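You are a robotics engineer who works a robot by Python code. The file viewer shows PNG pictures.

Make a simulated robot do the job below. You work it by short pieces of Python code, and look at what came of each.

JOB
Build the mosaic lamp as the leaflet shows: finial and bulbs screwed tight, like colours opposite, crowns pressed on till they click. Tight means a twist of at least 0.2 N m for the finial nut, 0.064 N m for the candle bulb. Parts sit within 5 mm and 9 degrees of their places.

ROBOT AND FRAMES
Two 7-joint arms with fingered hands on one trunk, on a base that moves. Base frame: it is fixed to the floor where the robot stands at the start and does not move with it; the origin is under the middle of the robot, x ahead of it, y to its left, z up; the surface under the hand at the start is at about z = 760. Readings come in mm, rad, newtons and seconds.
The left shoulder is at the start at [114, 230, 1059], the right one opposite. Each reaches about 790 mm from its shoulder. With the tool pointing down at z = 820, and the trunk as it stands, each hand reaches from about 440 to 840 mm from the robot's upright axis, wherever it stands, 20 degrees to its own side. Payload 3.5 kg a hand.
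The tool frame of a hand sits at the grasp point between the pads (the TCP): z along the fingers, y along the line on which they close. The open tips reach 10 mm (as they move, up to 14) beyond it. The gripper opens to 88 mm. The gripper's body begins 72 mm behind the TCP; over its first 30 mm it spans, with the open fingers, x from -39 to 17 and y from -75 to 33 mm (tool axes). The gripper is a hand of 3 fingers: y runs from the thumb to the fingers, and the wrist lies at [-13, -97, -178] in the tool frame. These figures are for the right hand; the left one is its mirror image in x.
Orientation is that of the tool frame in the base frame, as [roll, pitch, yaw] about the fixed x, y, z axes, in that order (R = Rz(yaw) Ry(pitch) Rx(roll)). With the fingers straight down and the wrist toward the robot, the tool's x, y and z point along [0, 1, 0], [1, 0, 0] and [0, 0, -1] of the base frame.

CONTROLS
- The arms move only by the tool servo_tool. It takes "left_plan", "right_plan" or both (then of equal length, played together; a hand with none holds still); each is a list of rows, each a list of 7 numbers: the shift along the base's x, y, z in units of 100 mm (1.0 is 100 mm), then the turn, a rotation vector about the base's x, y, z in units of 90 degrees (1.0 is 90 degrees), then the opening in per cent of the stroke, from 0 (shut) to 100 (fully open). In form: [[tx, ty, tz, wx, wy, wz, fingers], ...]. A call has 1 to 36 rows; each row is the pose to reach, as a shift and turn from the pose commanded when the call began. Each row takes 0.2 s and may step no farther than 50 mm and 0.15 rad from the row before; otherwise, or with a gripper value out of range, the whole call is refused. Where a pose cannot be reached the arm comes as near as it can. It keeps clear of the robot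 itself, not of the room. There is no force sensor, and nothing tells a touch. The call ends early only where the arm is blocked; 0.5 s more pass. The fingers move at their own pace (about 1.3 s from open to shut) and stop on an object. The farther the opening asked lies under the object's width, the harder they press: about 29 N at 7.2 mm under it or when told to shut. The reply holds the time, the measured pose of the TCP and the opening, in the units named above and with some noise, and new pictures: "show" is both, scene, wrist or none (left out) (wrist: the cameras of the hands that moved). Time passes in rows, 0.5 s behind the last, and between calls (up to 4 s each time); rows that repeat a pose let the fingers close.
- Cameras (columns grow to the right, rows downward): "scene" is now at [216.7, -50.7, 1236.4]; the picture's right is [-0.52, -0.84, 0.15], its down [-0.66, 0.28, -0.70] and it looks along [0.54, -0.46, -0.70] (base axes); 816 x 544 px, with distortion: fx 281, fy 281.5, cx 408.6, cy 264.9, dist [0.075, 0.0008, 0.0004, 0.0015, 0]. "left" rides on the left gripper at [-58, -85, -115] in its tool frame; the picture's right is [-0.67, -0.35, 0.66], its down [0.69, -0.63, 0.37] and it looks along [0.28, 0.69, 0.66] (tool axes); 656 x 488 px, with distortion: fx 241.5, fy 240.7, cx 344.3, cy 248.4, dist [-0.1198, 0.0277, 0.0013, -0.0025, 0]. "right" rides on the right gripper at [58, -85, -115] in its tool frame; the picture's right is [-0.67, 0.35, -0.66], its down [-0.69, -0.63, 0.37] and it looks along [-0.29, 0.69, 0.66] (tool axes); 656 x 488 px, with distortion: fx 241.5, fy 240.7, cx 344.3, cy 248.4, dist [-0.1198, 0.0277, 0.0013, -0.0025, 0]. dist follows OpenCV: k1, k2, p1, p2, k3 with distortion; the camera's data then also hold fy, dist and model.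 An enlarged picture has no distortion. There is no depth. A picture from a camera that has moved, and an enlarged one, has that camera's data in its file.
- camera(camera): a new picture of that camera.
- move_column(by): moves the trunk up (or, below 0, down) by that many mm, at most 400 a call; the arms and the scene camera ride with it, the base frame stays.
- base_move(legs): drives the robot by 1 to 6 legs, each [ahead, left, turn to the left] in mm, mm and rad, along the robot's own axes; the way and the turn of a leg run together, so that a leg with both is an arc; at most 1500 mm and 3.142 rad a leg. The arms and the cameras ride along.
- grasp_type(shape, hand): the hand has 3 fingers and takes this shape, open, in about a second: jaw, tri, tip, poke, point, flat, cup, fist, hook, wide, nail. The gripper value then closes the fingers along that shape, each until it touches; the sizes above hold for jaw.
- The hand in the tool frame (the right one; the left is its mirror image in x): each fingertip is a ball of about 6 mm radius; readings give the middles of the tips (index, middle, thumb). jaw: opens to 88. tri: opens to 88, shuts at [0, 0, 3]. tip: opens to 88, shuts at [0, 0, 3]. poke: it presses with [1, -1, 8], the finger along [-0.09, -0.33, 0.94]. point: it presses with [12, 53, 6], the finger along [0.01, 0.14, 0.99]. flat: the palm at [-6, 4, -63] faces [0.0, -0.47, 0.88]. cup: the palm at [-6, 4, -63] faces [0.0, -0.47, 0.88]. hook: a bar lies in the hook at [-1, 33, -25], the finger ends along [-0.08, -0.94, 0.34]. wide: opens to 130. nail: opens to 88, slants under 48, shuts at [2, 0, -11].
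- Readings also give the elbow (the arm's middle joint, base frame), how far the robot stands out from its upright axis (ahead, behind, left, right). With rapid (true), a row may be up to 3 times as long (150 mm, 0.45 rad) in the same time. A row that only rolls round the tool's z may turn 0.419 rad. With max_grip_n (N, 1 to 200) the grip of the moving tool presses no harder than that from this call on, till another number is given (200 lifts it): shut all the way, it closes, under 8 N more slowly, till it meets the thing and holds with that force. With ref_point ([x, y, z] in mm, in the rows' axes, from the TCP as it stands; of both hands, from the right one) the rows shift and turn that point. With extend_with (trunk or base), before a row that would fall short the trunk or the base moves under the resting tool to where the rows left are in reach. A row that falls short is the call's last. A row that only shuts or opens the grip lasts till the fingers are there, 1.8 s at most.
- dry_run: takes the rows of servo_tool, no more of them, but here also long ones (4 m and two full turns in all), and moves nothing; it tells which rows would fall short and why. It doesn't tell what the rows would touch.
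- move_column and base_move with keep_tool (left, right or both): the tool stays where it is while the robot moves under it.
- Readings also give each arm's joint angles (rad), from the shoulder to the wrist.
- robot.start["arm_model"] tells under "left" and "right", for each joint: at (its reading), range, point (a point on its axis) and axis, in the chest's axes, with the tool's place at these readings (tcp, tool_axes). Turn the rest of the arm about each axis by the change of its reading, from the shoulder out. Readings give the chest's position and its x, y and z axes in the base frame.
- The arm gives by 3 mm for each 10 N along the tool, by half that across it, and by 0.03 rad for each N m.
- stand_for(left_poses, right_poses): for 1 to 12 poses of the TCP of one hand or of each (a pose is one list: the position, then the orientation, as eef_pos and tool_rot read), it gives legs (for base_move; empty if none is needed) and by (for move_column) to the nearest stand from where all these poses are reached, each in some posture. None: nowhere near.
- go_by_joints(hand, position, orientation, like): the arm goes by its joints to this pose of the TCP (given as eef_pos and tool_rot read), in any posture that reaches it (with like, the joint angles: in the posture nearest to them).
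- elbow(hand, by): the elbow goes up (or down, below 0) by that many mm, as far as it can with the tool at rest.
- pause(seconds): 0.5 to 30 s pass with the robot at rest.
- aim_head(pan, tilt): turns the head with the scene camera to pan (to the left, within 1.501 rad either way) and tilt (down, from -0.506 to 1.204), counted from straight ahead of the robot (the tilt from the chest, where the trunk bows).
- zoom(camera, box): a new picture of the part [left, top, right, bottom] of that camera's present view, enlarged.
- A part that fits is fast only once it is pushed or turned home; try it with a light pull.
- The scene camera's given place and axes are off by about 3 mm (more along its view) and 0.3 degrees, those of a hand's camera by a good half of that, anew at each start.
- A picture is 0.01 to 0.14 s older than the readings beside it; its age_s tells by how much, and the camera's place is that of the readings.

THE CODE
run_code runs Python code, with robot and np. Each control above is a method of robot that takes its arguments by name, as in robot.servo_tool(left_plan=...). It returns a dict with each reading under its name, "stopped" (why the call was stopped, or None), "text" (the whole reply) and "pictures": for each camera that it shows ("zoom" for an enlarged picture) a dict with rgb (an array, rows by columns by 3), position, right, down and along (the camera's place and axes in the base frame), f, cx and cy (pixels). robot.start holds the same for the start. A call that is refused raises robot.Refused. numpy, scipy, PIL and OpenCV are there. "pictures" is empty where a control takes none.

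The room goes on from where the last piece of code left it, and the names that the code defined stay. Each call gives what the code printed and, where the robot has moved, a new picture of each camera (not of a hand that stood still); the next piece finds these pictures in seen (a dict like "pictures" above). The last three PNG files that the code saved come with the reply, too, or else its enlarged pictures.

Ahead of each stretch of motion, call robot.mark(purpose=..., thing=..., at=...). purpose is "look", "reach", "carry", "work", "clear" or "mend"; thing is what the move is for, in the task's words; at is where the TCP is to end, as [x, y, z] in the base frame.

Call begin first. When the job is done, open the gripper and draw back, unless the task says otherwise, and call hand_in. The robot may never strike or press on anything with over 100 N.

Request:
begin()

```text
The code runs in /workdir/runs/start0.
time: 0.0
left_eef_pos: [493.9, -79.6, 1176.1]
left_tool_rot: [-3.139, -0.002, 1.57]
left_grip_width: 87.6
left_shape: jaw
left_fingertips: [[-5.3, 48.6, 1.8], [9.4, 50.2, 2.6], [0.4, -50.2, 1.6]]
left_joint angles: [2.532, 0.541, -1.236, 1.292, 2.33, -2.168, 2.061]
left_elbow: [341.7, 199.7, 1253.5]
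right_eef_pos: [345.8, -400.9, 965.1]
right_tool_rot: [-3.138, 0.001, 1.573]
right_grip_width: 87.5
right_shape: jaw
right_fingertips: [[4.8, 48.5, 1.6], [-8.9, 49.2, 3.1], [-0.3, -50.5, 0.9]]
right_joint angles: [-0.78, 1.354, 1.463, 2.417, 2.058, -1.534, 0.99]
right_elbow: [-1.4, -531.2, 1057.1]
trunk travel left (down, up): [-125.0, 330.0]
robot x, y, heading: [-1.1, 0.9, 0.001]
stands out: [558.0, 238.0, 289.0, 601.0]
chest position: [57.9, -1.6, 1038.8]
chest axes: [[0.9587, 0.0005, -0.2843], [0.0, 1.0, 0.0018], [0.2843, -0.0018, 0.9587]]
head pan, tilt: [-0.569, 0.545]
at 0 s; pictures: scene, right, left
```

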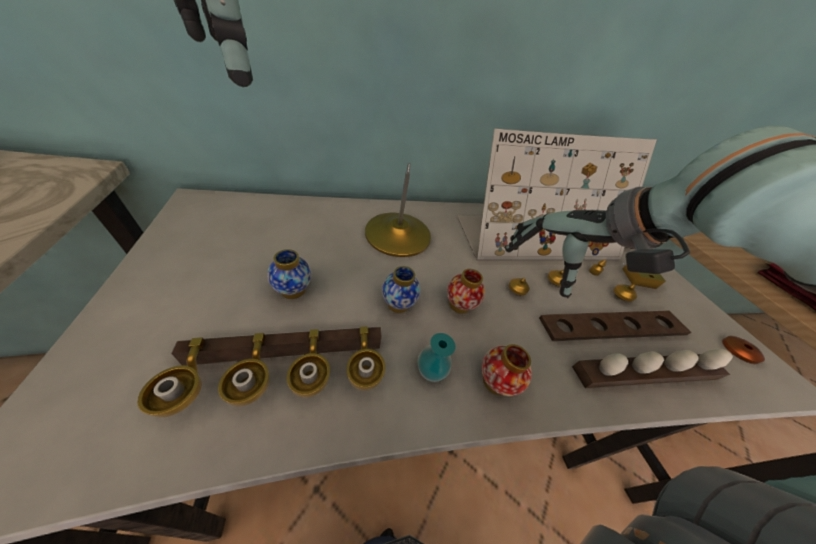

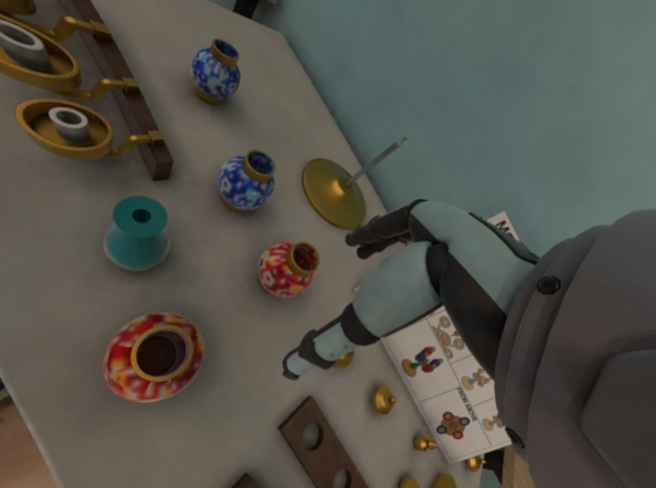

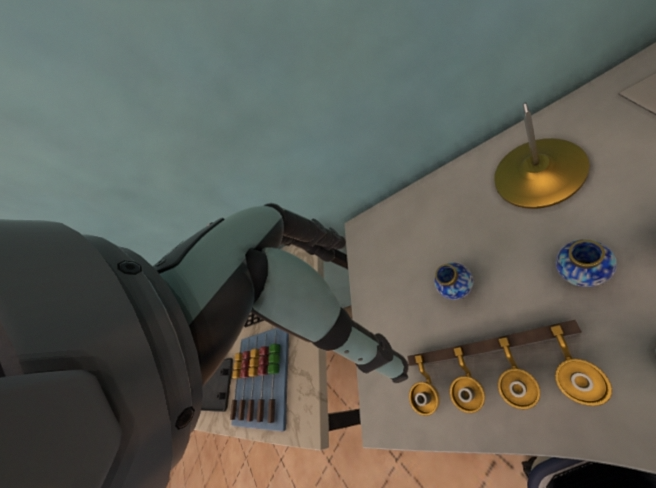

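```python
import numpy as np
from PIL import Image
print(robot.start.keys())
print(robot.start['arm_model'])
for k,v in robot.start['pictures'].items():
    print(k,{a:b for a,b in v.items() if a!='rgb'})
r=robot.zoom(camera='scene',box=[470,120,670,270])
print(r['text'])
r=robot.zoom(camera='scene',box=[485,140,570,200])
r=robot.zoom(camera='scene',box=[565,140,660,200])
```

```text
dict_keys(['stopped', 'text', 'time', 'left_eef_pos', 'left_tool_rot', 'left_grip_width', 'left_shape', 'left_fingertips', 'left_joint angles', 'left_elbow', 'right_eef_pos', 'right_tool_rot', 'right_grip_width', 'right_shape', 'right_fingertips', 'right_joint angles', 'right_elbow', 'trunk travel left (down, up)', 'robot x, y, heading', 'stands out', 'chest position', 'chest axes', 'head pan, tilt', 'pictures', 'arm_model'])
{'left': {'at': [2.53282, 0.54035, -1.23482, 1.29172, 2.32967, -2.16752, 2.06123], 'range': [[-1.15192, 2.96706], [-0.40143, 2.56563], [-2.56563, 2.56563], [0.03491, 2.51327], [-2.86234, 2.86234], [-2.86234, 2.86234], [-3.00197, 3.00197]], 'point': [[36.7, 174.9, 0.2], [48.0, 231.6, 34.8], [98.0, 231.0, 110.1], [210.4, 201.1, 288.2], [228.3, 121.9, 339.2], [231.2, -62.7, 400.0], [275.5, -62.9, 367.4]], 'axis': [[0.0004, -0.9559, -0.2938], [-0.8221, -0.1676, 0.5442], [-0.5529, 0.0068, -0.8332], [0.8209, -0.1667, -0.5462], [-0.0152, 0.9497, -0.3128], [-0.8554, 0.4078, -0.3193], [-0.8051, 0.0023, 0.5932]], 'slides': [False, False, False, False, False, False, False], 'tcp': [374.9, -75.9, 257.4], 'tool_axes': [[0.0009, 1.0, -0.0026], [0.9582, -0.0001, 0.286], [0.286, -0.0028, -0.9582]]}, 'right': {'at': [-0.77946, 1.35472, 1.46206, 2.41746, 2.05739, -1.53432, 0.9889], 'range': [[-1.15192, 2.96706], [-0.40143, 2.56563], [-2.56563, 2.56563], [0.03491, 2.51327], [-2.86234, 2.86234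], [-2.86234, 2.86234], [-3.00197, 3.00197]], 'point': [[36.5, -171.1, 0.8], [22.5, -236.8, 6.4], [-8.9, -321.2, -0.6], [-62.3, -527.1, 2.2], [11.0, -506.4, 60.4], [149.4, -410.0, 157.0], [193.7, -410.1, 124.4]], 'axis': [[-0.0014, -0.9548, 0.2972], [-0.7132, 0.2093, 0.669], [-0.3471, -0.9346, -0.0776], [-0.6429, 0.1769, 0.7453], [0.7124, 0.4957, 0.4969], [0.8321, -0.4745, 0.2871], [0.8048, -0.0018, -0.5935]], 'slides': [False, False, False, False, False, False, False], 'tcp': [293.1, -397.8, 14.2], 'tool_axes': [[-0.0004, 1.0, -0.0036], [0.9584, 0.0014, 0.2856], [0.2856, -0.0033, -0.9583]]}}
scene {'position': array([ 216.7,  -50.7, 1236.4]), 'right': array([-0.5165, -0.8428,  0.1516]), 'down': array([-0.6618,  0.2805, -0.6952]), 'along': array([ 0.5434, -0.4594, -0.7026]), 'f': 281.0, 'cx': 408.6, 'cy': 264.9, 'fy': 281.5, 'dist': array([0.075 , 0.0008, 0.0004, 0.0015, 0.    ]), 'model': 'radial', 'age_s': 0.046}
right {'position': array([ 261.1, -344.1, 1080. ]), 'right': array([ 0.3503, -0.6701,  0.6544]), 'down': array([-0.6292, -0.6859, -0.3656]), 'along': array([ 0.6938, -0.2837, -0.6619]), 'f': 241.5, 'cx': 344.3, 'cy': 248.4, 'fy': 240.7, 'dist': array([-0.1198,  0.0277,  0.0013, -0.0025,  0.    ]), 'model': 'radial', 'age_s': 0.037}
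left {'position': array([ 410.3, -139.5, 1290.5]), 'right': array([-0.3488, -0.6702, -0.6551]), 'down': array([-0.63  ,  0.6852, -0.3654]), 'along': array([ 0.6938,  0.2852, -0.6613]), 'f': 241.5, 'cx': 344.3, 'cy': 248.4, 'fy': 240.7, 'dist': array([-0.1198,  0.0277,  0.0013, -0.0025,  0.    ]), 'model': 'radial', 'age_s': 0.034}
3.70 times; it has an f, cx and cy of its own
at 0 s; pictures: 002_zoom.png, 003_zoom.png, 004_zoom.png
```

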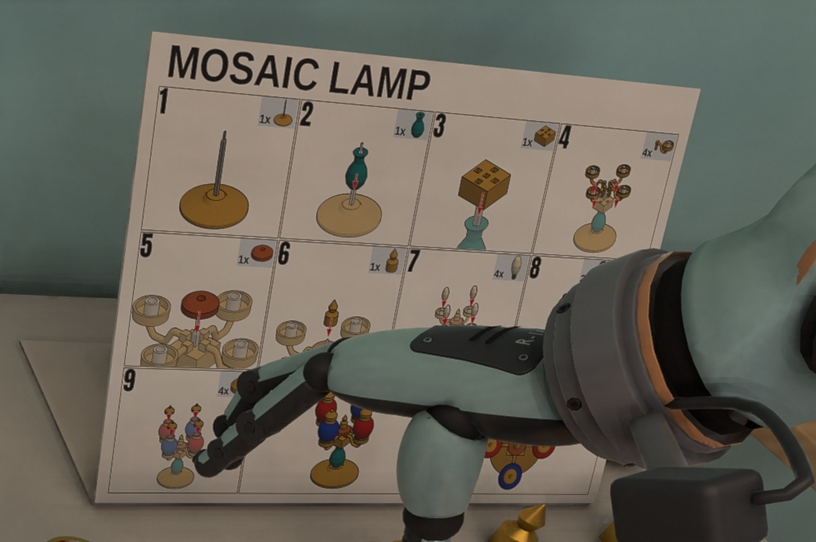

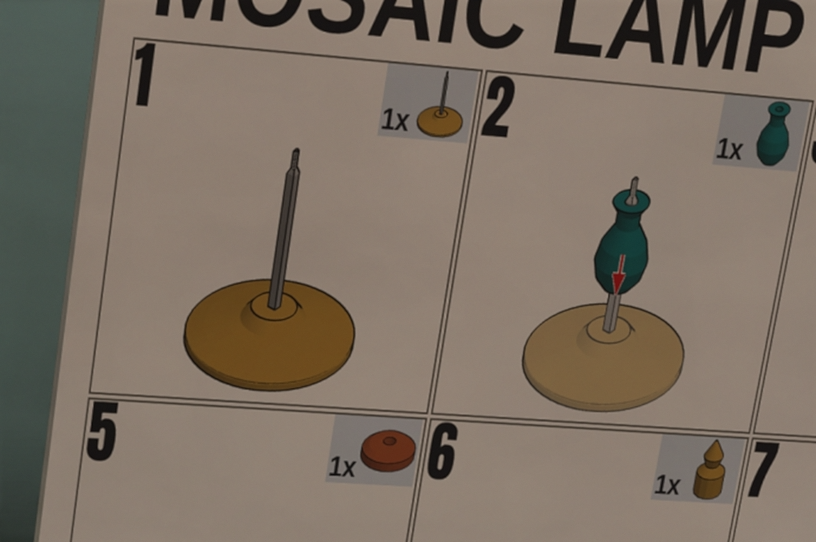

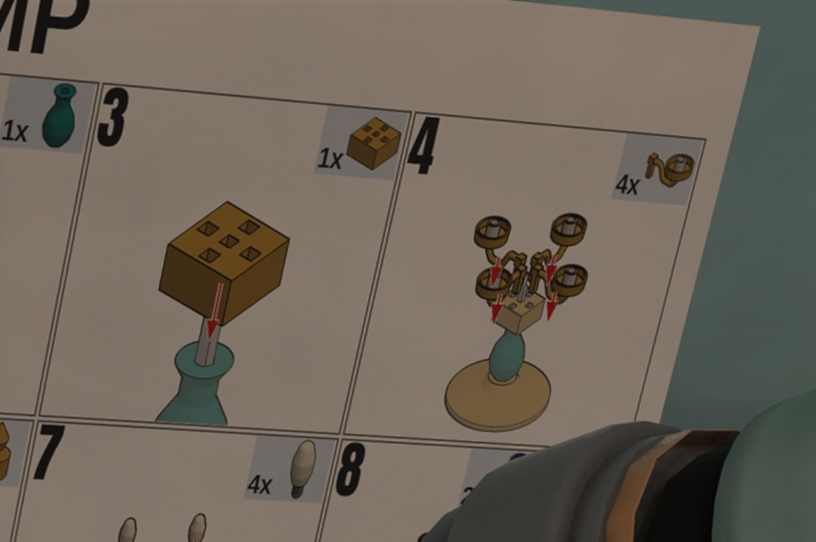

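```python
r=robot.zoom(camera='scene',box=[480,180,600,260])
r=robot.zoom(camera='right',box=[370,280,530,480])
r=robot.zoom(camera='scene',box=[490,240,780,400])
```

```text
at 0 s; pictures: 005_zoom.png, 006_zoom.png, 007_zoom.png
```

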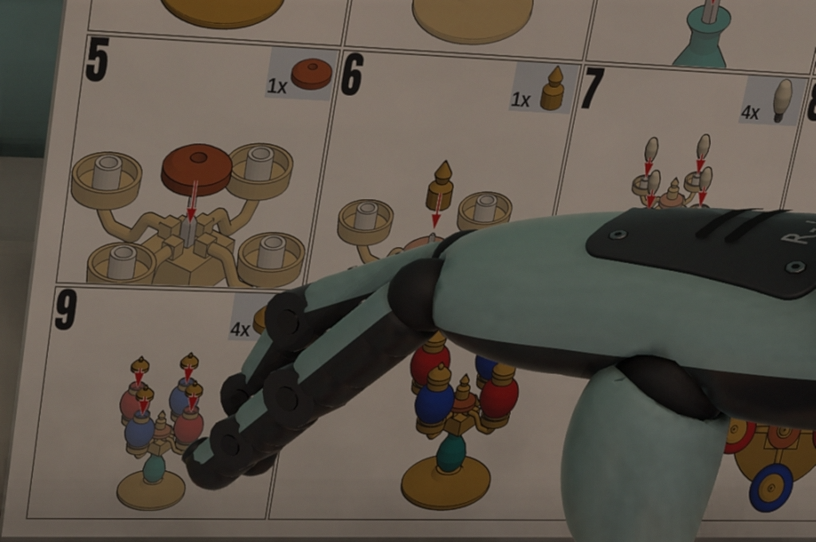

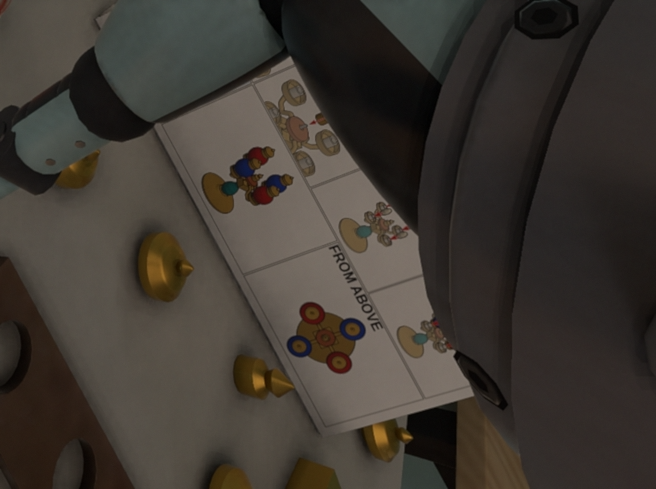

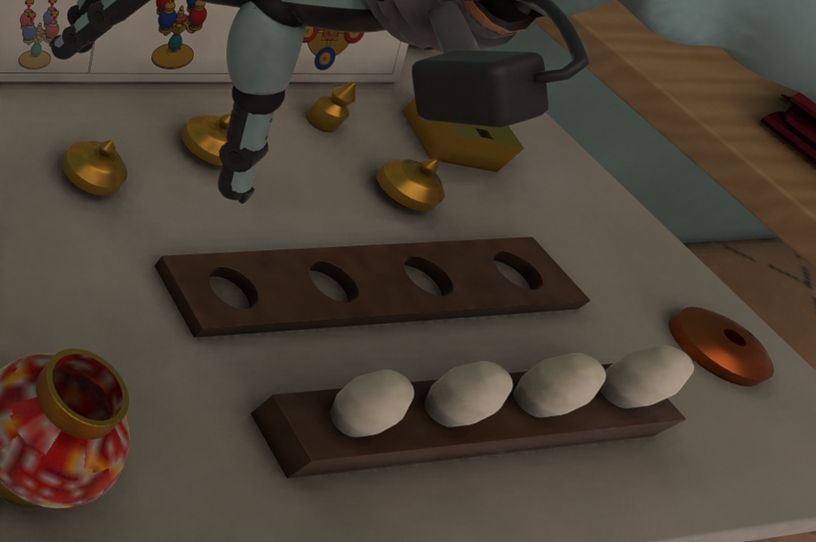

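```python
r=robot.zoom(camera='scene',box=[130,300,400,440])
r=robot.zoom(camera='scene',box=[330,150,480,270])
r=robot.zoom(camera='scene',box=[360,250,560,410])
```

```text
at 0 s; pictures: 008_zoom.png, 009_zoom.png, 010_zoom.png
```

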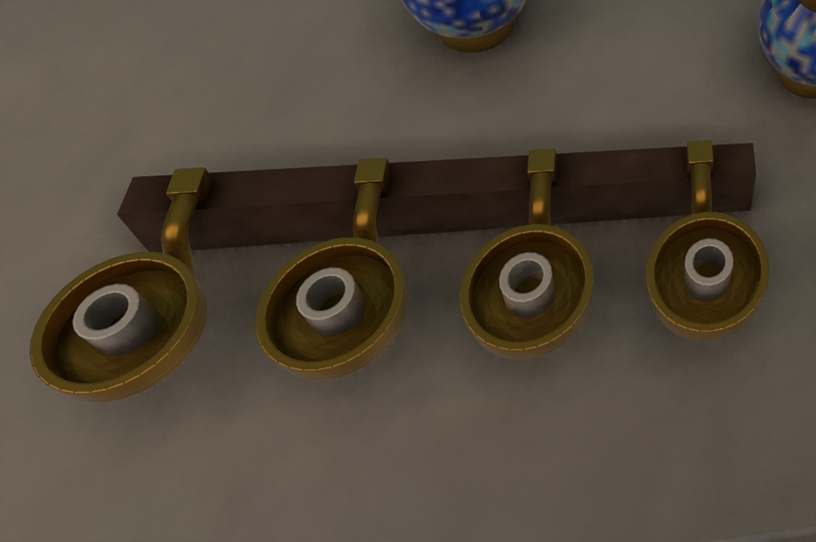

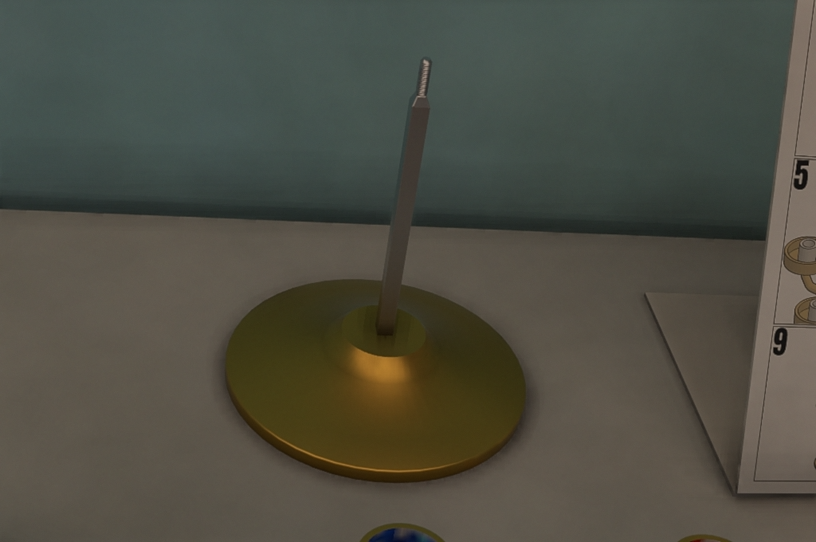

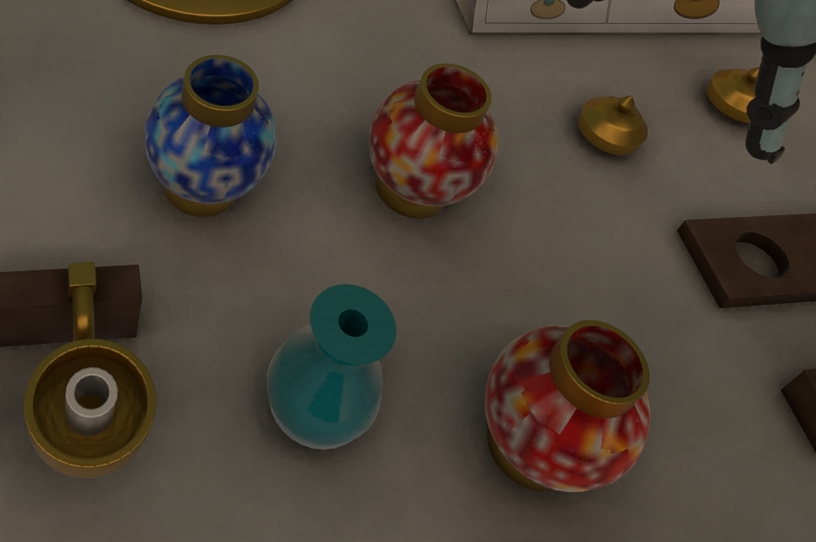

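```python
import cv2, os, pickle
from scipy.spatial.transform import Rotation as Rot
from scipy.optimize import least_squares
print(os.getcwd())
def Kof(p):
    return np.array([[p['f'],0,p['cx']],[0,p.get('fy',p['f']),p['cy']],[0,0,1.]])
def distof(p):
    d=p.get('dist',None)
    return np.zeros(5) if d is None else np.array(d,float)
def Rof(p):
    return np.array([p['right'],p['down'],p['along']],float)
def ray(p,uv):
    pts=np.array([[uv]],float)
    n=cv2.undistortPointsIter(pts,Kof(p),distof(p),None,None,(cv2.TERM_CRITERIA_COUNT|cv2.TERM_CRITERIA_EPS,100,1e-9))[0,0]
    d=Rof(p).T@np.array([n[0],n[1],1.])
    return np.array(p['position'],float),d/np.linalg.norm(d)
def onz(p,uv,z):
    o,d=ray(p,uv); t=(z-o[2])/d[2]; return o+t*d
def proj(p,P):
    P=np.atleast_2d(np.array(P,float))
    c=(P-np.array(p['position']))@Rof(p).T
    uv,_=cv2.projectPoints(c.reshape(-1,1,3),np.zeros(3),np.zeros(3),Kof(p),distof(p))
    return uv.reshape(-1,2)
def tri(obs):
    A=np.zeros((3,3));b=np.zeros(3)
    rs=[ray(p,uv) for p,uv in obs]
    for o,d in rs:
        M=np.eye(3)-np.outer(d,d);A+=M;b+=M@o
    X=np.linalg.solve(A,b)
    return X,[float(np.linalg.norm(np.cross(X-o,d))) for o,d in rs]
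Z={}
def zoom(name,cam,box):
    r=robot.zoom(camera=cam,box=[int(round(b)) for b in box]); p=r['pictures']['zoom']; Z[name]=p; return p
S0=robot.start['pictures']
p=zoom('r_vase','right',[90,180,230,290]);print({a:b for a,b in p.items() if a!='rgb'})
p=zoom('r_rod','right',[290,120,430,240])
p=zoom('l_rod','left',[470,90,620,220])
```

```text
/workdir/runs/start0
{'position': array([ 261.1, -344.1, 1080. ]), 'right': array([ 0.3503, -0.6701,  0.6544]), 'down': array([-0.6292, -0.6859, -0.3656]), 'along': array([ 0.6938, -0.2837, -0.6619]), 'f': 940.8, 'cx': 1112.0, 'cy': 305.8, 'age_s': 0.037}
at 0 s; pictures: 011_zoom.png, 012_zoom.png, 013_zoom.png
```

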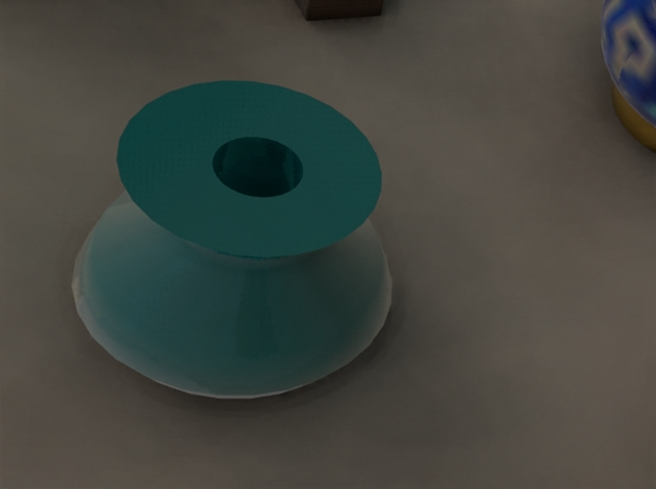

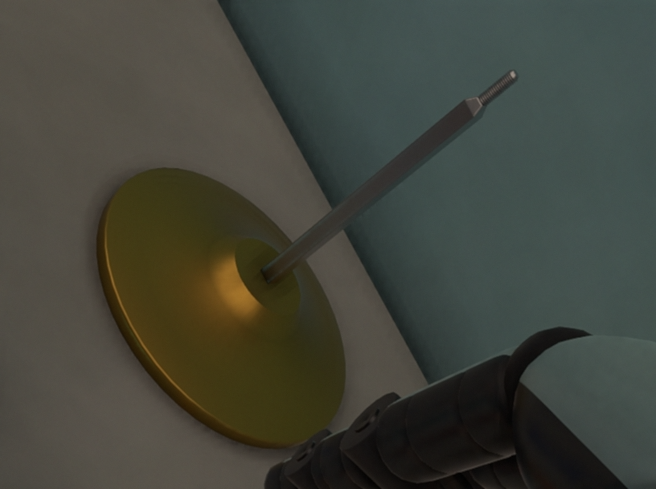

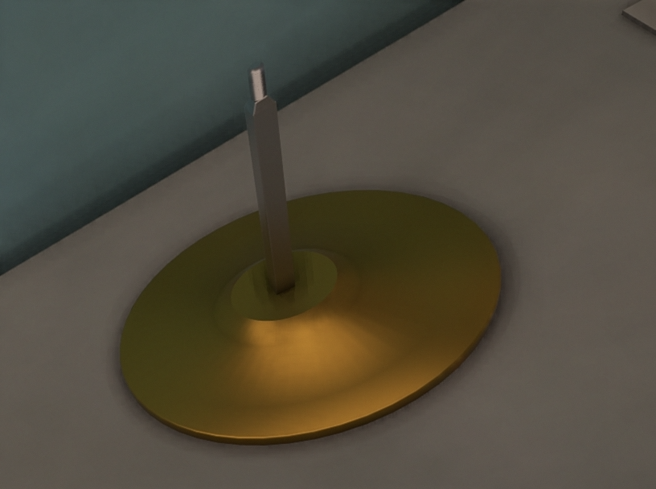

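```python
s=zoom('s_rod','scene',[330,150,480,270])
print('tip',tri([(s,(426,60)),(Z['r_rod'],(514,73)),(Z['l_rod'],(256,66))]))
print('tip base',tri([(s,(421,97)),(Z['r_rod'],(478,102)),(Z['l_rod'],(261,99))]))
print('rod foot',tri([(s,(385,331)),(Z['r_rod'],(268,274)),(Z['l_rod'],(284,284))]))
s2=zoom('s_vase','scene',[360,250,560,410])
print('vase top',tri([(s2,(353,323)),(Z['r_vase'],(257,167))]))
sc=S0['scene'];rc=S0['right'];lc=S0['left']
print('blue1 top',tri([(sc,(286,257)),(rc,(225,48)),(lc,(447,271))]))
print('blue2 top',tri([(sc,(404,273)),(rc,(260,163)),(lc,(587,251))]))
print('red1 top',tri([(sc,(472,275)),(rc,(305,257))]))
print('red2 top',tri([(sc,(517,356)),(rc,(160,352))]))
print('sock4',tri([(sc,(366,365)),(rc,(70,118)),(lc,(583,381))]))
print('sock1',tri([(sc,(166,385)),(lc,(421,399))]))
for uv in [(180,188),(655,230),(816,413),(0,544),(0,403)]:
    print(uv,onz(sc,uv,760))
p=zoom('s_r','scene',[560,230,700,330])
```

```text
tip (array([ 697.01213002, -396.87986316,  957.01853419]), [1.0484066639290128, 1.0815944494983663, 0.19959451133060904])
tip base (array([ 696.15921175, -396.66061353,  938.32380756]), [0.9711755473579783, 0.9888203954987421, 0.1203256014965259])
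rod foot (array([ 696.17693299, -397.06575257,  796.50305579]), [2.331397881450413, 1.393719078881866, 1.1441593905260368])
vase top (array([ 348.5148237 , -262.91591258,  850.72657495]), [1.7314108907754284, 1.7314108907754642])
blue1 top (array([ 622.10300693, -107.74641188,  852.98290281]), [4.3788458379133, 2.678675546114502, 6.1930338071166675])
blue2 top (array([ 499.49278234, -283.41873563,  852.64057387]), [1.046936993088398, 1.2444380727355129, 2.188054148296812])
red1 top (array([ 438.27188259, -401.49392988,  855.15667468]), [0.41410796976021275, 0.4141079697601726])
red2 top (array([ 278.09358737, -352.20357052,  857.41865807]), [0.8960274025887818, 0.8960274025886248])
sock4 (array([ 381.64441741, -150.25370306,  831.70470704]), [3.1665299416068033, 2.1703453613287764, 2.3966886728405425])
sock1 (array([476.170935  ,  74.6208642 , 824.29330844]), [1.6055551786860136, 1.6055551786859183])
(180, 188) [1049.70590183   40.50084063  760.        ]
(655, 230) [  402.20198593 -1197.78016283   760.        ]
(816, 413) [ -21.32417927 -852.66000618  760.        ]
(0, 544) [418.42543198 215.59504828 760.        ]
(0, 403) [583.07781067 244.6977769  760.        ]
at 0 s; pictures: 014_zoom.png, 015_zoom.png, 016_zoom.png
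```

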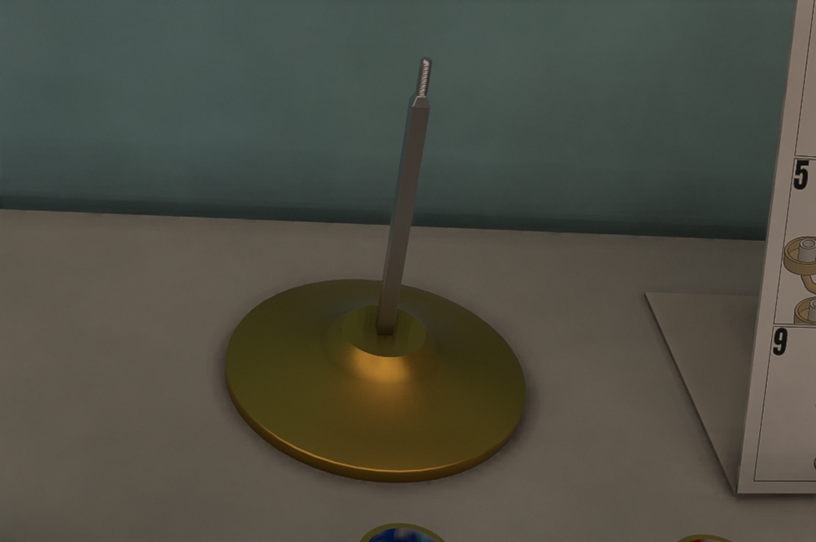

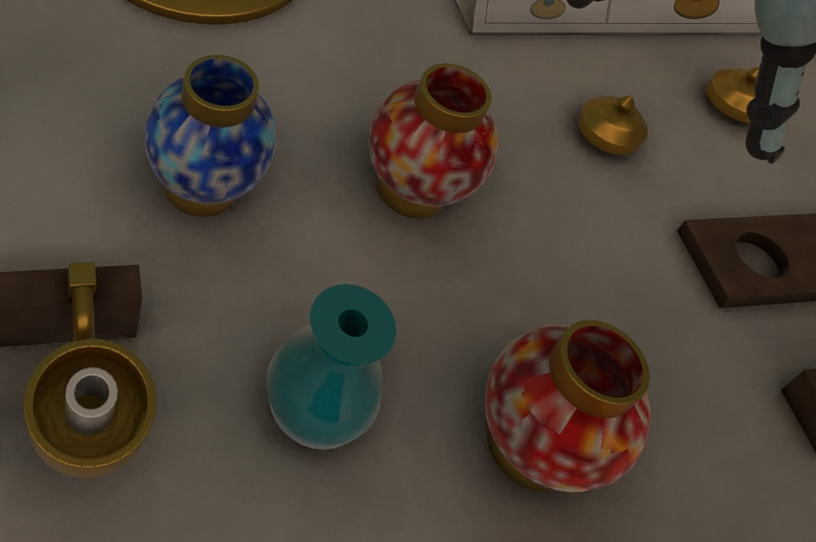

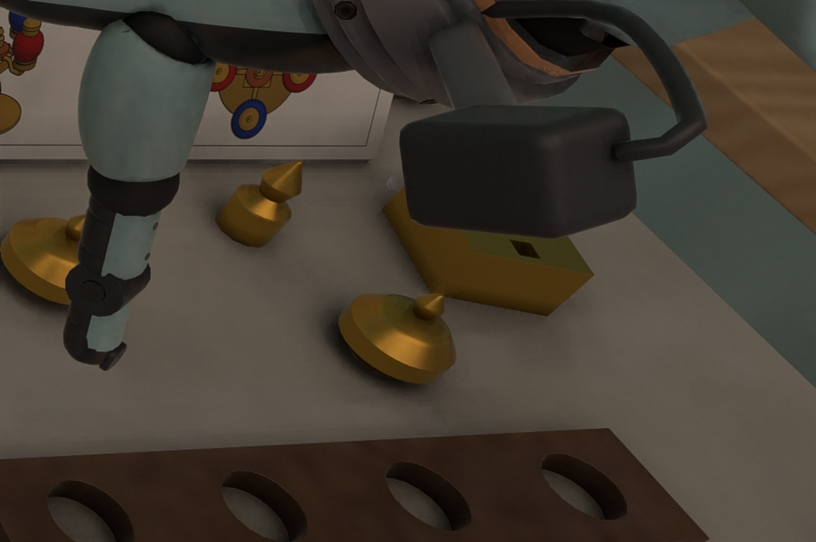

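```python
from PIL import ImageDraw
def ortho(p,z,x0,x1,y0,y1,s=1.0,grid=100,name='ortho.png',ang=0):
    # picture: up=+x, left=+y
    xs=np.arange(x1,x0,-1/s); ys=np.arange(y1,y0,-1/s)
    X,Y=np.meshgrid(xs,ys,indexing='ij')
    c_,s_=np.cos(ang),np.sin(ang)
    P=np.stack([c_*X.ravel()-s_*Y.ravel(),s_*X.ravel()+c_*Y.ravel(),np.full(X.size,z)],1)
    c=(P-np.array(p['position']))@Rof(p).T
    x=c[:,0]/c[:,2];y=c[:,1]/c[:,2];r2=x*x+y*y
    k1,k2,p1,p2,k3=distof(p)
    rad=1+k1*r2+k2*r2**2+k3*r2**3
    xd=x*rad+2*p1*x*y+p2*(r2+2*x*x);yd=y*rad+p1*(r2+2*y*y)+2*p2*x*y
    K=Kof(p);u=K[0,0]*xd+K[0,2];v=K[1,1]*yd+K[1,2]
    u[c[:,2]<=0]=-1
    im=cv2.remap(p['rgb'],u.reshape(X.shape).astype(np.float32),v.reshape(X.shape).astype(np.float32),cv2.INTER_CUBIC)
    im=np.clip(im.astype(float)*1.5,0,255).astype(np.uint8)
    I=Image.fromarray(im);d=ImageDraw.Draw(I)
    if grid:
        for gx in np.arange(np.ceil(x0/grid)*grid,x1,grid):
            d.line([(0,(x1-gx)*s),(8,(x1-gx)*s)],fill=(255,255,0));d.text((10,(x1-gx)*s-5),str(int(gx)),fill=(255,255,0))
            for gy in np.arange(np.ceil(y0/grid)*grid,y1,grid):
                u0,v0=(y1-gy)*s,(x1-gx)*s
                d.line([(u0-3,v0),(u0+3,v0)],fill=(0,255,0));d.line([(u0,v0-3),(u0,v0+3)],fill=(0,255,0))
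        for gy in np.arange(np.ceil(y0/grid)*grid,y1,grid):
            d.text(((y1-gy)*s-10,2),str(int(gy)),fill=(255,255,0))
    if name: I.save(name)
    return np.array(I)
_=ortho(sc,760,-200,1150,-1300,400,0.7)
```

```text
at 0 s; pictures: ortho.png
```

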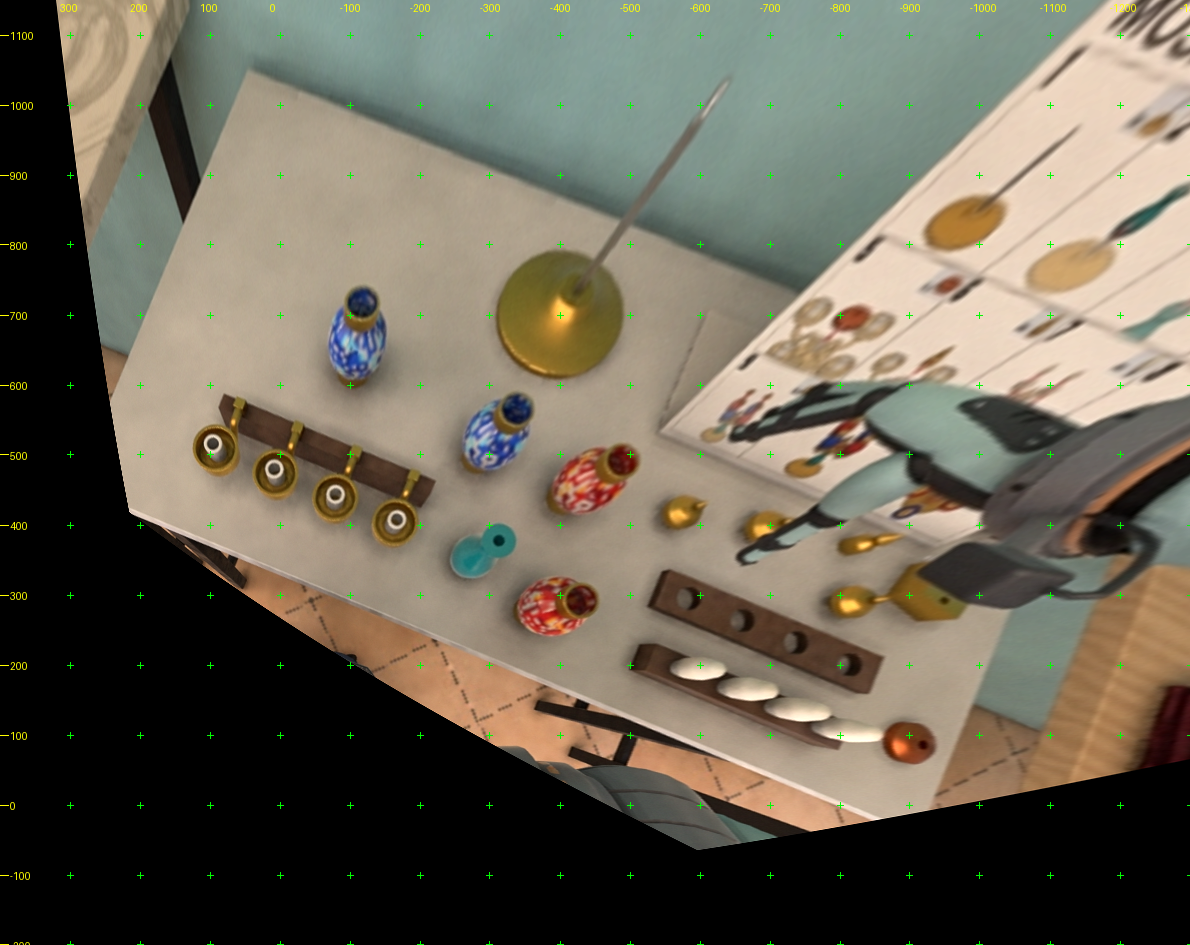

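```python
AM=robot.start['arm_model']
def fk(hand,q,full=False):
    m=AM[hand]; R=np.eye(3); t=np.zeros(3); pts=[]; axs=[]
    for i in range(7):
        a=np.array(m['axis'][i]);a=a/np.linalg.norm(a);p=np.array(m['point'][i])
        pts.append(R@p+t);axs.append(R@a)
        Ri=Rot.from_rotvec(a*(q[i]-m['at'][i])).as_matrix()
        t=R@(p-Ri@p)+t; R=R@Ri
    T=R@np.array(m['tcp'])+t; Rt=R@np.array(m['tool_axes']).T
    return (T,Rt,np.array(pts),np.array(axs)) if full else (T,Rt)
st=robot.start
C0=np.array(st['chest position']);CA=np.array(st['chest axes']).T
for h in ('left','right'):
    T,Rt,pts,axs=fk(h,st[h+'_joint angles'],True)
    print(h,C0+CA@T,st[h+'_eef_pos'])
    print((C0+pts@CA.T).round(0))
    print(np.linalg.norm(np.diff(pts,axis=0),axis=1))
    print('in tool',((pts-T)@Rt).round(0),(axs@Rt).round(3))
TA=np.radians(-22.3)
def W(u,v,z): return np.array([u*np.cos(TA)-v*np.sin(TA),u*np.sin(TA)+v*np.cos(TA),z])
def UV(P): return np.array([P[0]*np.cos(TA)+P[1]*np.sin(TA),-P[0]*np.sin(TA)+P[1]*np.cos(TA),P[2]])
def pose(P,yaw): return list(map(float,P))+[np.pi,0.0,float(np.pi/2+yaw)]
for poses in ([pose([696,-397,1050],TA),pose([696,-397,860],TA),pose([348,-263,830],TA)],
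              [pose(W(880,-103,1000),TA),pose([696,-397,860],TA)],
              [pose(W(622,-728,800),TA-0.6),pose([696,-397,1000],TA)]):
    print(robot.stand_for(right_poses=poses)['text'])
```

```text
left [ 490.96117301  -77.2285817  1178.35269896] [493.9, -79.6, 1176.1]
[[  93.  173. 1029.]
 [ 114.  230. 1059.]
 [ 183.  229. 1117.]
 [ 342.  199. 1255.]
 [ 374.  120. 1299.]
 [ 394.  -65. 1356.]
 [ 427.  -65. 1312.]]
[ 67.37759271  90.39054154 212.71431546  95.88560893 194.37646462
  55.0026363 ]
in tool [[ 251. -398.  149.]
 [ 307. -377.  119.]
 [ 307. -308.   61.]
 [ 277. -149.  -77.]
 [ 197. -117. -121.]
 [  13.  -97. -178.]
 [  13.  -64. -134.]] [[-0.955 -0.084  0.283]
 [-0.168 -0.632 -0.756]
 [ 0.008 -0.768  0.64 ]
 [-0.165  0.631  0.758]
 [ 0.95  -0.104  0.293]
 [ 0.408 -0.911  0.06 ]
 [ 0.    -0.602 -0.799]]
right [ 342.8861349  -399.40814909  968.57164601] [345.8, -400.9, 965.1]
[[ 9.300e+01 -1.730e+02  1.029e+03]
 [ 8.100e+01 -2.380e+02  1.038e+03]
 [ 4.900e+01 -3.230e+02  1.040e+03]
 [-1.000e+00 -5.290e+02  1.058e+03]
 [ 8.500e+01 -5.080e+02  1.093e+03]
 [ 2.460e+02 -4.120e+02  1.146e+03]
 [ 2.790e+02 -4.120e+02  1.102e+03]]
[ 67.40808557  90.32341889 212.73036925  95.85728976 194.36841307
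  55.00236359]
in tool [[ 227. -250.  -61.]
 [ 161. -262.  -70.]
 [  77. -294.  -72.]
 [-129. -344.  -90.]
 [-109. -257. -125.]
 [ -13.  -97. -178.]
 [ -13.  -64. -134.]] [[-0.955  0.084 -0.284]
 [ 0.208 -0.492 -0.846]
 [-0.935 -0.355 -0.023]
 [ 0.175 -0.403 -0.898]
 [ 0.495  0.825 -0.274]
 [-0.475  0.879 -0.036]
 [ 0.     0.602  0.799]]
legs: [[150.0, 150.0, 0.0], [0.0, 0.0, 0.524]]
by: 0.0
legs: [[150.0, -75.0, 0.0]]
by: 0.0
legs: [[75.0, -150.0, 0.0]]
by: 0.0
at 0 s; pictures: scene
```

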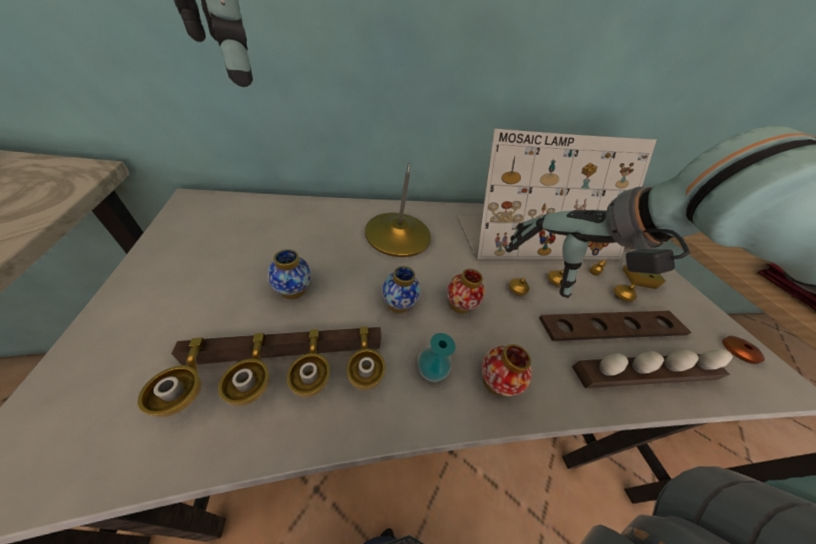

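```python
robot.mark(purpose='look',thing='room between robot and table',at=st['right_eef_pos'])
r=robot.aim_head(pan=-0.39,tilt=1.1)
print(r['text'])
Sd=r['pictures']['scene'];print({a:b for a,b in Sd.items() if a!='rgb'})
im=np.clip(Sd['rgb'].astype(float)*2,0,255).astype(np.uint8)
Image.fromarray(im).resize((1428,952),Image.BICUBIC).save('down.png')
```

```text
time: 1.4
left_eef_pos: [493.7, -79.2, 1176.0]
left_tool_rot: [-3.139, -0.002, 1.57]
left_grip_width: 87.6
left_shape: jaw
left_fingertips: [[-5.3, 48.6, 1.8], [9.4, 50.2, 2.6], [0.4, -50.2, 1.6]]
left_joint angles: [2.532, 0.541, -1.236, 1.292, 2.332, -2.168, 2.061]
left_elbow: [341.7, 199.7, 1253.5]
right_eef_pos: [345.9, -400.7, 965.4]
right_tool_rot: [-3.136, -0.001, 1.573]
right_grip_width: 87.5
right_shape: jaw
right_fingertips: [[4.8, 48.5, 1.6], [-8.9, 49.2, 3.1], [-0.3, -50.5, 0.9]]
right_joint angles: [-0.78, 1.356, 1.463, 2.417, 2.059, -1.534, 0.99]
right_elbow: [-1.6, -527.9, 1058.4]
trunk travel left (down, up): [-125.0, 330.0]
robot x, y, heading: [-1.1, 0.9, 0.001]
stands out: [558.0, 238.0, 289.0, 601.0]
chest position: [57.9, -1.6, 1038.8]
chest axes: [[0.9587, 0.0005, -0.2843], [0.0, 1.0, 0.0018], [0.2843, -0.0018, 0.9587]]
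head pan, tilt: [-0.387, 1.098]
{'position': array([ 187.8,  -26.1, 1199.6]), 'right': array([-0.3625, -0.9259,  0.1058]), 'down': array([-0.9197,  0.3371, -0.2015]), 'along': array([ 0.151 , -0.1704, -0.9737]), 'f': 281.0, 'cx': 408.6, 'cy': 264.9, 'fy': 281.5, 'dist': array([0.075 , 0.0008, 0.0004, 0.0015, 0.    ]), 'model': 'radial', 'age_s': 0.052}
at 1 s; pictures: scene, down.png
```

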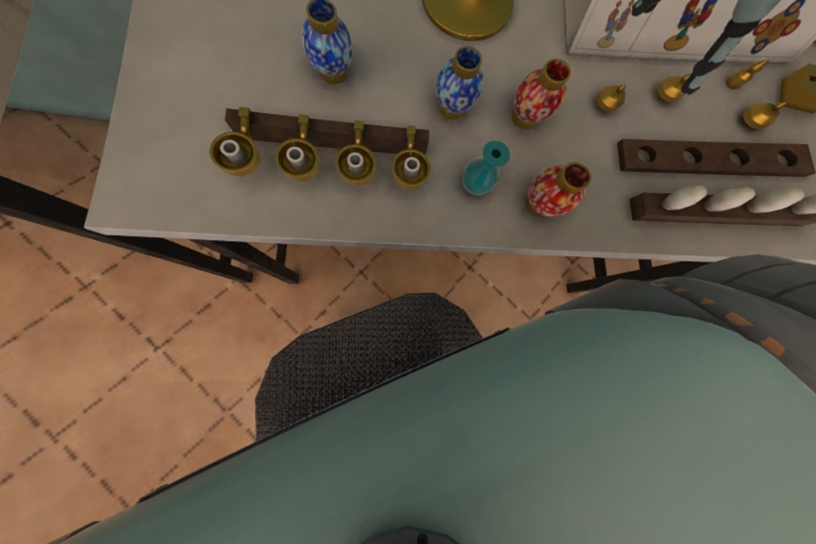

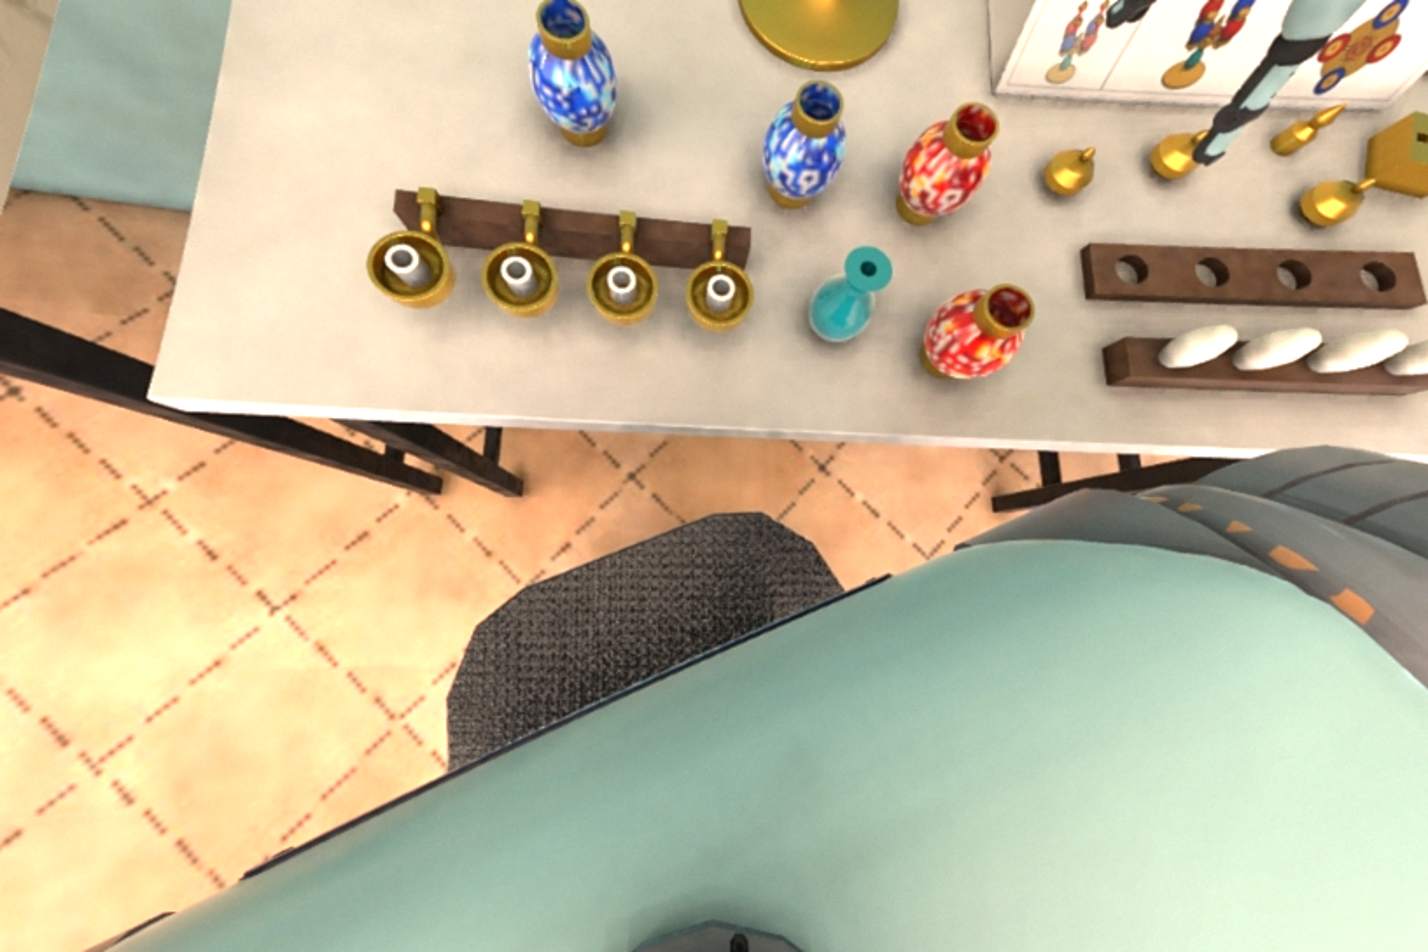

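```python
for uv in [(298,281),(251,279),(570,290)]:
    print('leg',UV(onz(Sd,uv,0)).round())
for uv in [(405,293),(437,293),(300,337),(258,395),(480,335)]:
    print('base@200',onz(Sd,uv,200).round(), onz(Sd,uv,100).round())
for uv in [(500,332),(400,372),(300,420),(560,312)]:
    print('chest edge',onz(Sd,uv,760).round(),onz(Sd,uv,400).round())
E=[onz(Sd,uv,760) for uv in [(86,228),(300,238),(600,249),(815,259)]]
print([UV(e).round(1) for e in E])
p=zoom('d_vase','scene',[420,120,555,210])
p=zoom('d_arm','scene',[200,95,335,185])
p=zoom('r_arm','right',[0,60,190,200])
```

```text
leg [351. 380.   0.]
leg [354. 559.   0.]
leg [ 349. -802.    0.]
base@200 [ 252. -152.  200.] [ 258. -164.  100.]
base@200 [ 211. -260.  200.] [ 213. -284.  100.]
base@200 [241. 225. 200.] [247. 250. 100.]
base@200 [124. 386. 200.] [117. 427. 100.]
base@200 [  21. -347.  200.] [   4. -379.  100.]
chest edge [ 107. -199.  760.] [  41. -341.  400.]
chest edge [111. -32. 760.] [ 48. -38. 400.]
chest edge [108. 114. 760.] [ 42. 229. 400.]
chest edge [ 100. -304.  760.] [  28. -532.  400.]
[array([310.5, 444.4, 760. ]), array([312.2, 172.4, 760. ]), array([ 315.8, -323.1,  760. ]), array([ 311.9, -675.3,  760. ])]
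at 1 s; pictures: 023_zoom.png, 024_zoom.png, 025_zoom.png
```

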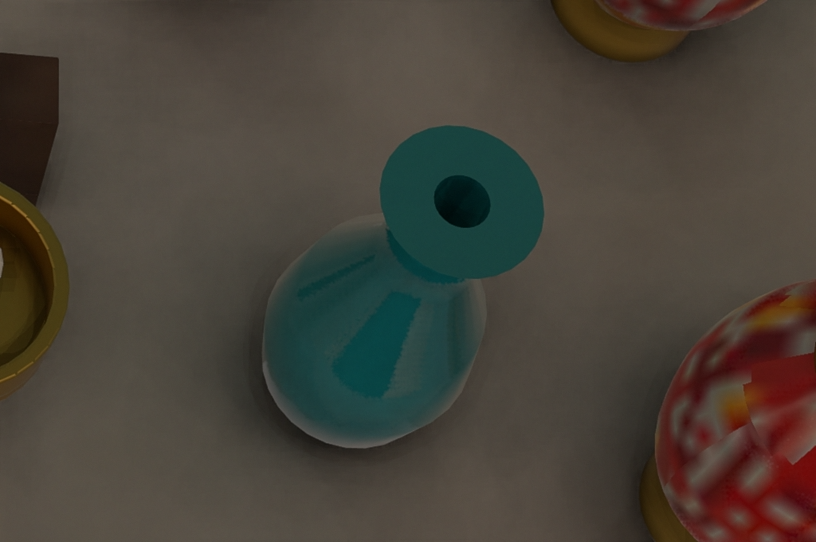

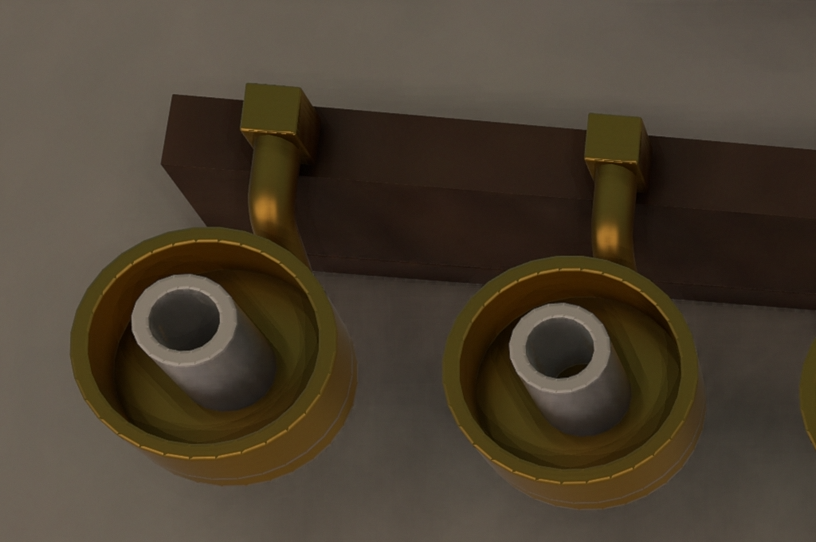

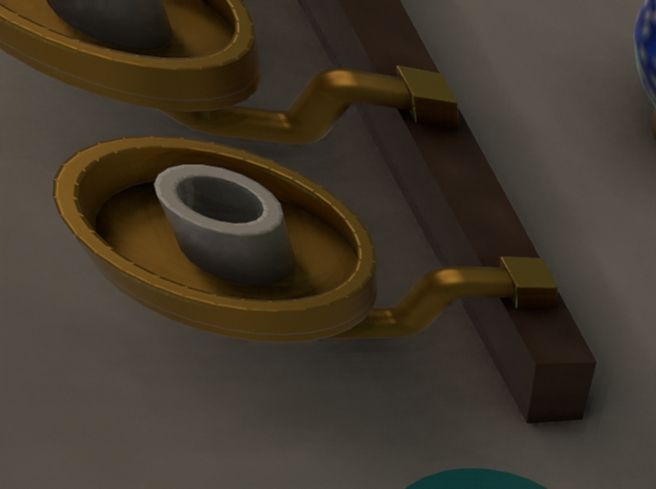

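```python
def bright(p,name,g=2.0,scale=1,marks=None,crop=None):
    im=np.clip(255*(p['rgb'].astype(float)/255*g)**0.9,0,255).astype(np.uint8)
    I=Image.fromarray(im)
    if scale!=1: I=I.resize((int(I.width*scale),int(I.height*scale)),Image.BICUBIC)
    d=ImageDraw.Draw(I)
    if marks:
        for P,col in marks:
            for u,v in proj(p,P):
                u=(u+.5)*scale-.5;v=(v+.5)*scale-.5
                d.ellipse([u-1,v-1,u+1,v+1],fill=col)
    if crop: I=I.crop([int(c*scale) for c in crop])
    I.save(name)
def circ(c,r,n=48,R=None):
    t=np.linspace(0,2*np.pi,n,endpoint=False)
    P=np.stack([r*np.cos(t),r*np.sin(t),0*t],1)
    if R is not None: P=P@R.T
    return np.array(c)+P
def fitcirc(obs,x0,fixz=None,fixr=None):
    # obs: list of (pic,[uv..]) on a level circle
    rs=[ray(p,uv) for p,L in obs for uv in L]
    O=np.array([a for a,b in rs]);D=np.array([b for a,b in rs])
    def un(x):
        x=list(x)
        if fixz is not None: x[2]=fixz
        if fixr is not None: x[3]=fixr
        return x
    def f(x):
        x=un(x);t=(x[2]-O[:,2])/D[:,2];P=O+t[:,None]*D
        return np.hypot(P[:,0]-x[0],P[:,1]-x[1])-x[3]
    s=least_squares(f,x0);return np.round(un(s.x),2),np.round(np.sqrt(np.mean(s.fun**2)),2)
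print('vase top',fitcirc([(Z['d_vase'],[(380,190),(455,125),(544,210),(475,278)]),(Z['r_vase'],[(118,158),(230,80),(382,180),(270,257)])],[348,-263,850,19]))
print('vase hole',fitcirc([(Z['d_vase'],[(434,198),(460,175),(491,205),(465,228)]),(Z['r_vase'],[(212,164),(252,137),(303,171),(263,197)])],[348,-263,850,7]))
print(tri([(Z['d_vase'],(462,201)),(Z['r_vase'],(257,167)),(Z['s_vase'],(353,323))]))
print('base rim',fitcirc([(Z['s_rod'],[(226,360),(360,280),(526,385),(392,471)]),(Z['r_rod'],[(104,245),(163,167),(345,375),(275,441)]),(Z['l_rod'],[(122,355),(375,190),(501,275),(232,439)])],[696,-397,770,90]))
print('boss',fitcirc([(Z['s_rod'],[(342,328),(385,306),(427,335),(388,357)]),(Z['r_rod'],[(235,255),(249,237),(300,292),(286,309)]),(Z['l_rod'],[(231,298),(305,252),(338,274),(262,320)])],[696,-397,797,20]))
p=zoom('r_rodtop','right',[370,125,425,175]); bright(p,'a.png',2.5)
p=zoom('l_rodtop','left',[500,95,560,175]); bright(p,'b.png',2.5)
```

```text
vase top (array([ 349.82, -262.83,  849.98,   19.93]), np.float64(0.73))
vase hole (array([ 349.68, -262.74,  850.01,    6.91]), np.float64(0.76))
(array([ 348.67588031, -262.80052949,  850.32686451]), [0.28515881906797025, 1.7250845902718916, 1.7639523866635052])
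base rim (array([ 696.09, -397.07,  768.23,   87.09]), np.float64(1.41))
boss (array([ 696.  , -396.56,  796.01,   23.64]), np.float64(1.78))
at 1 s; pictures: a.png, b.png
```

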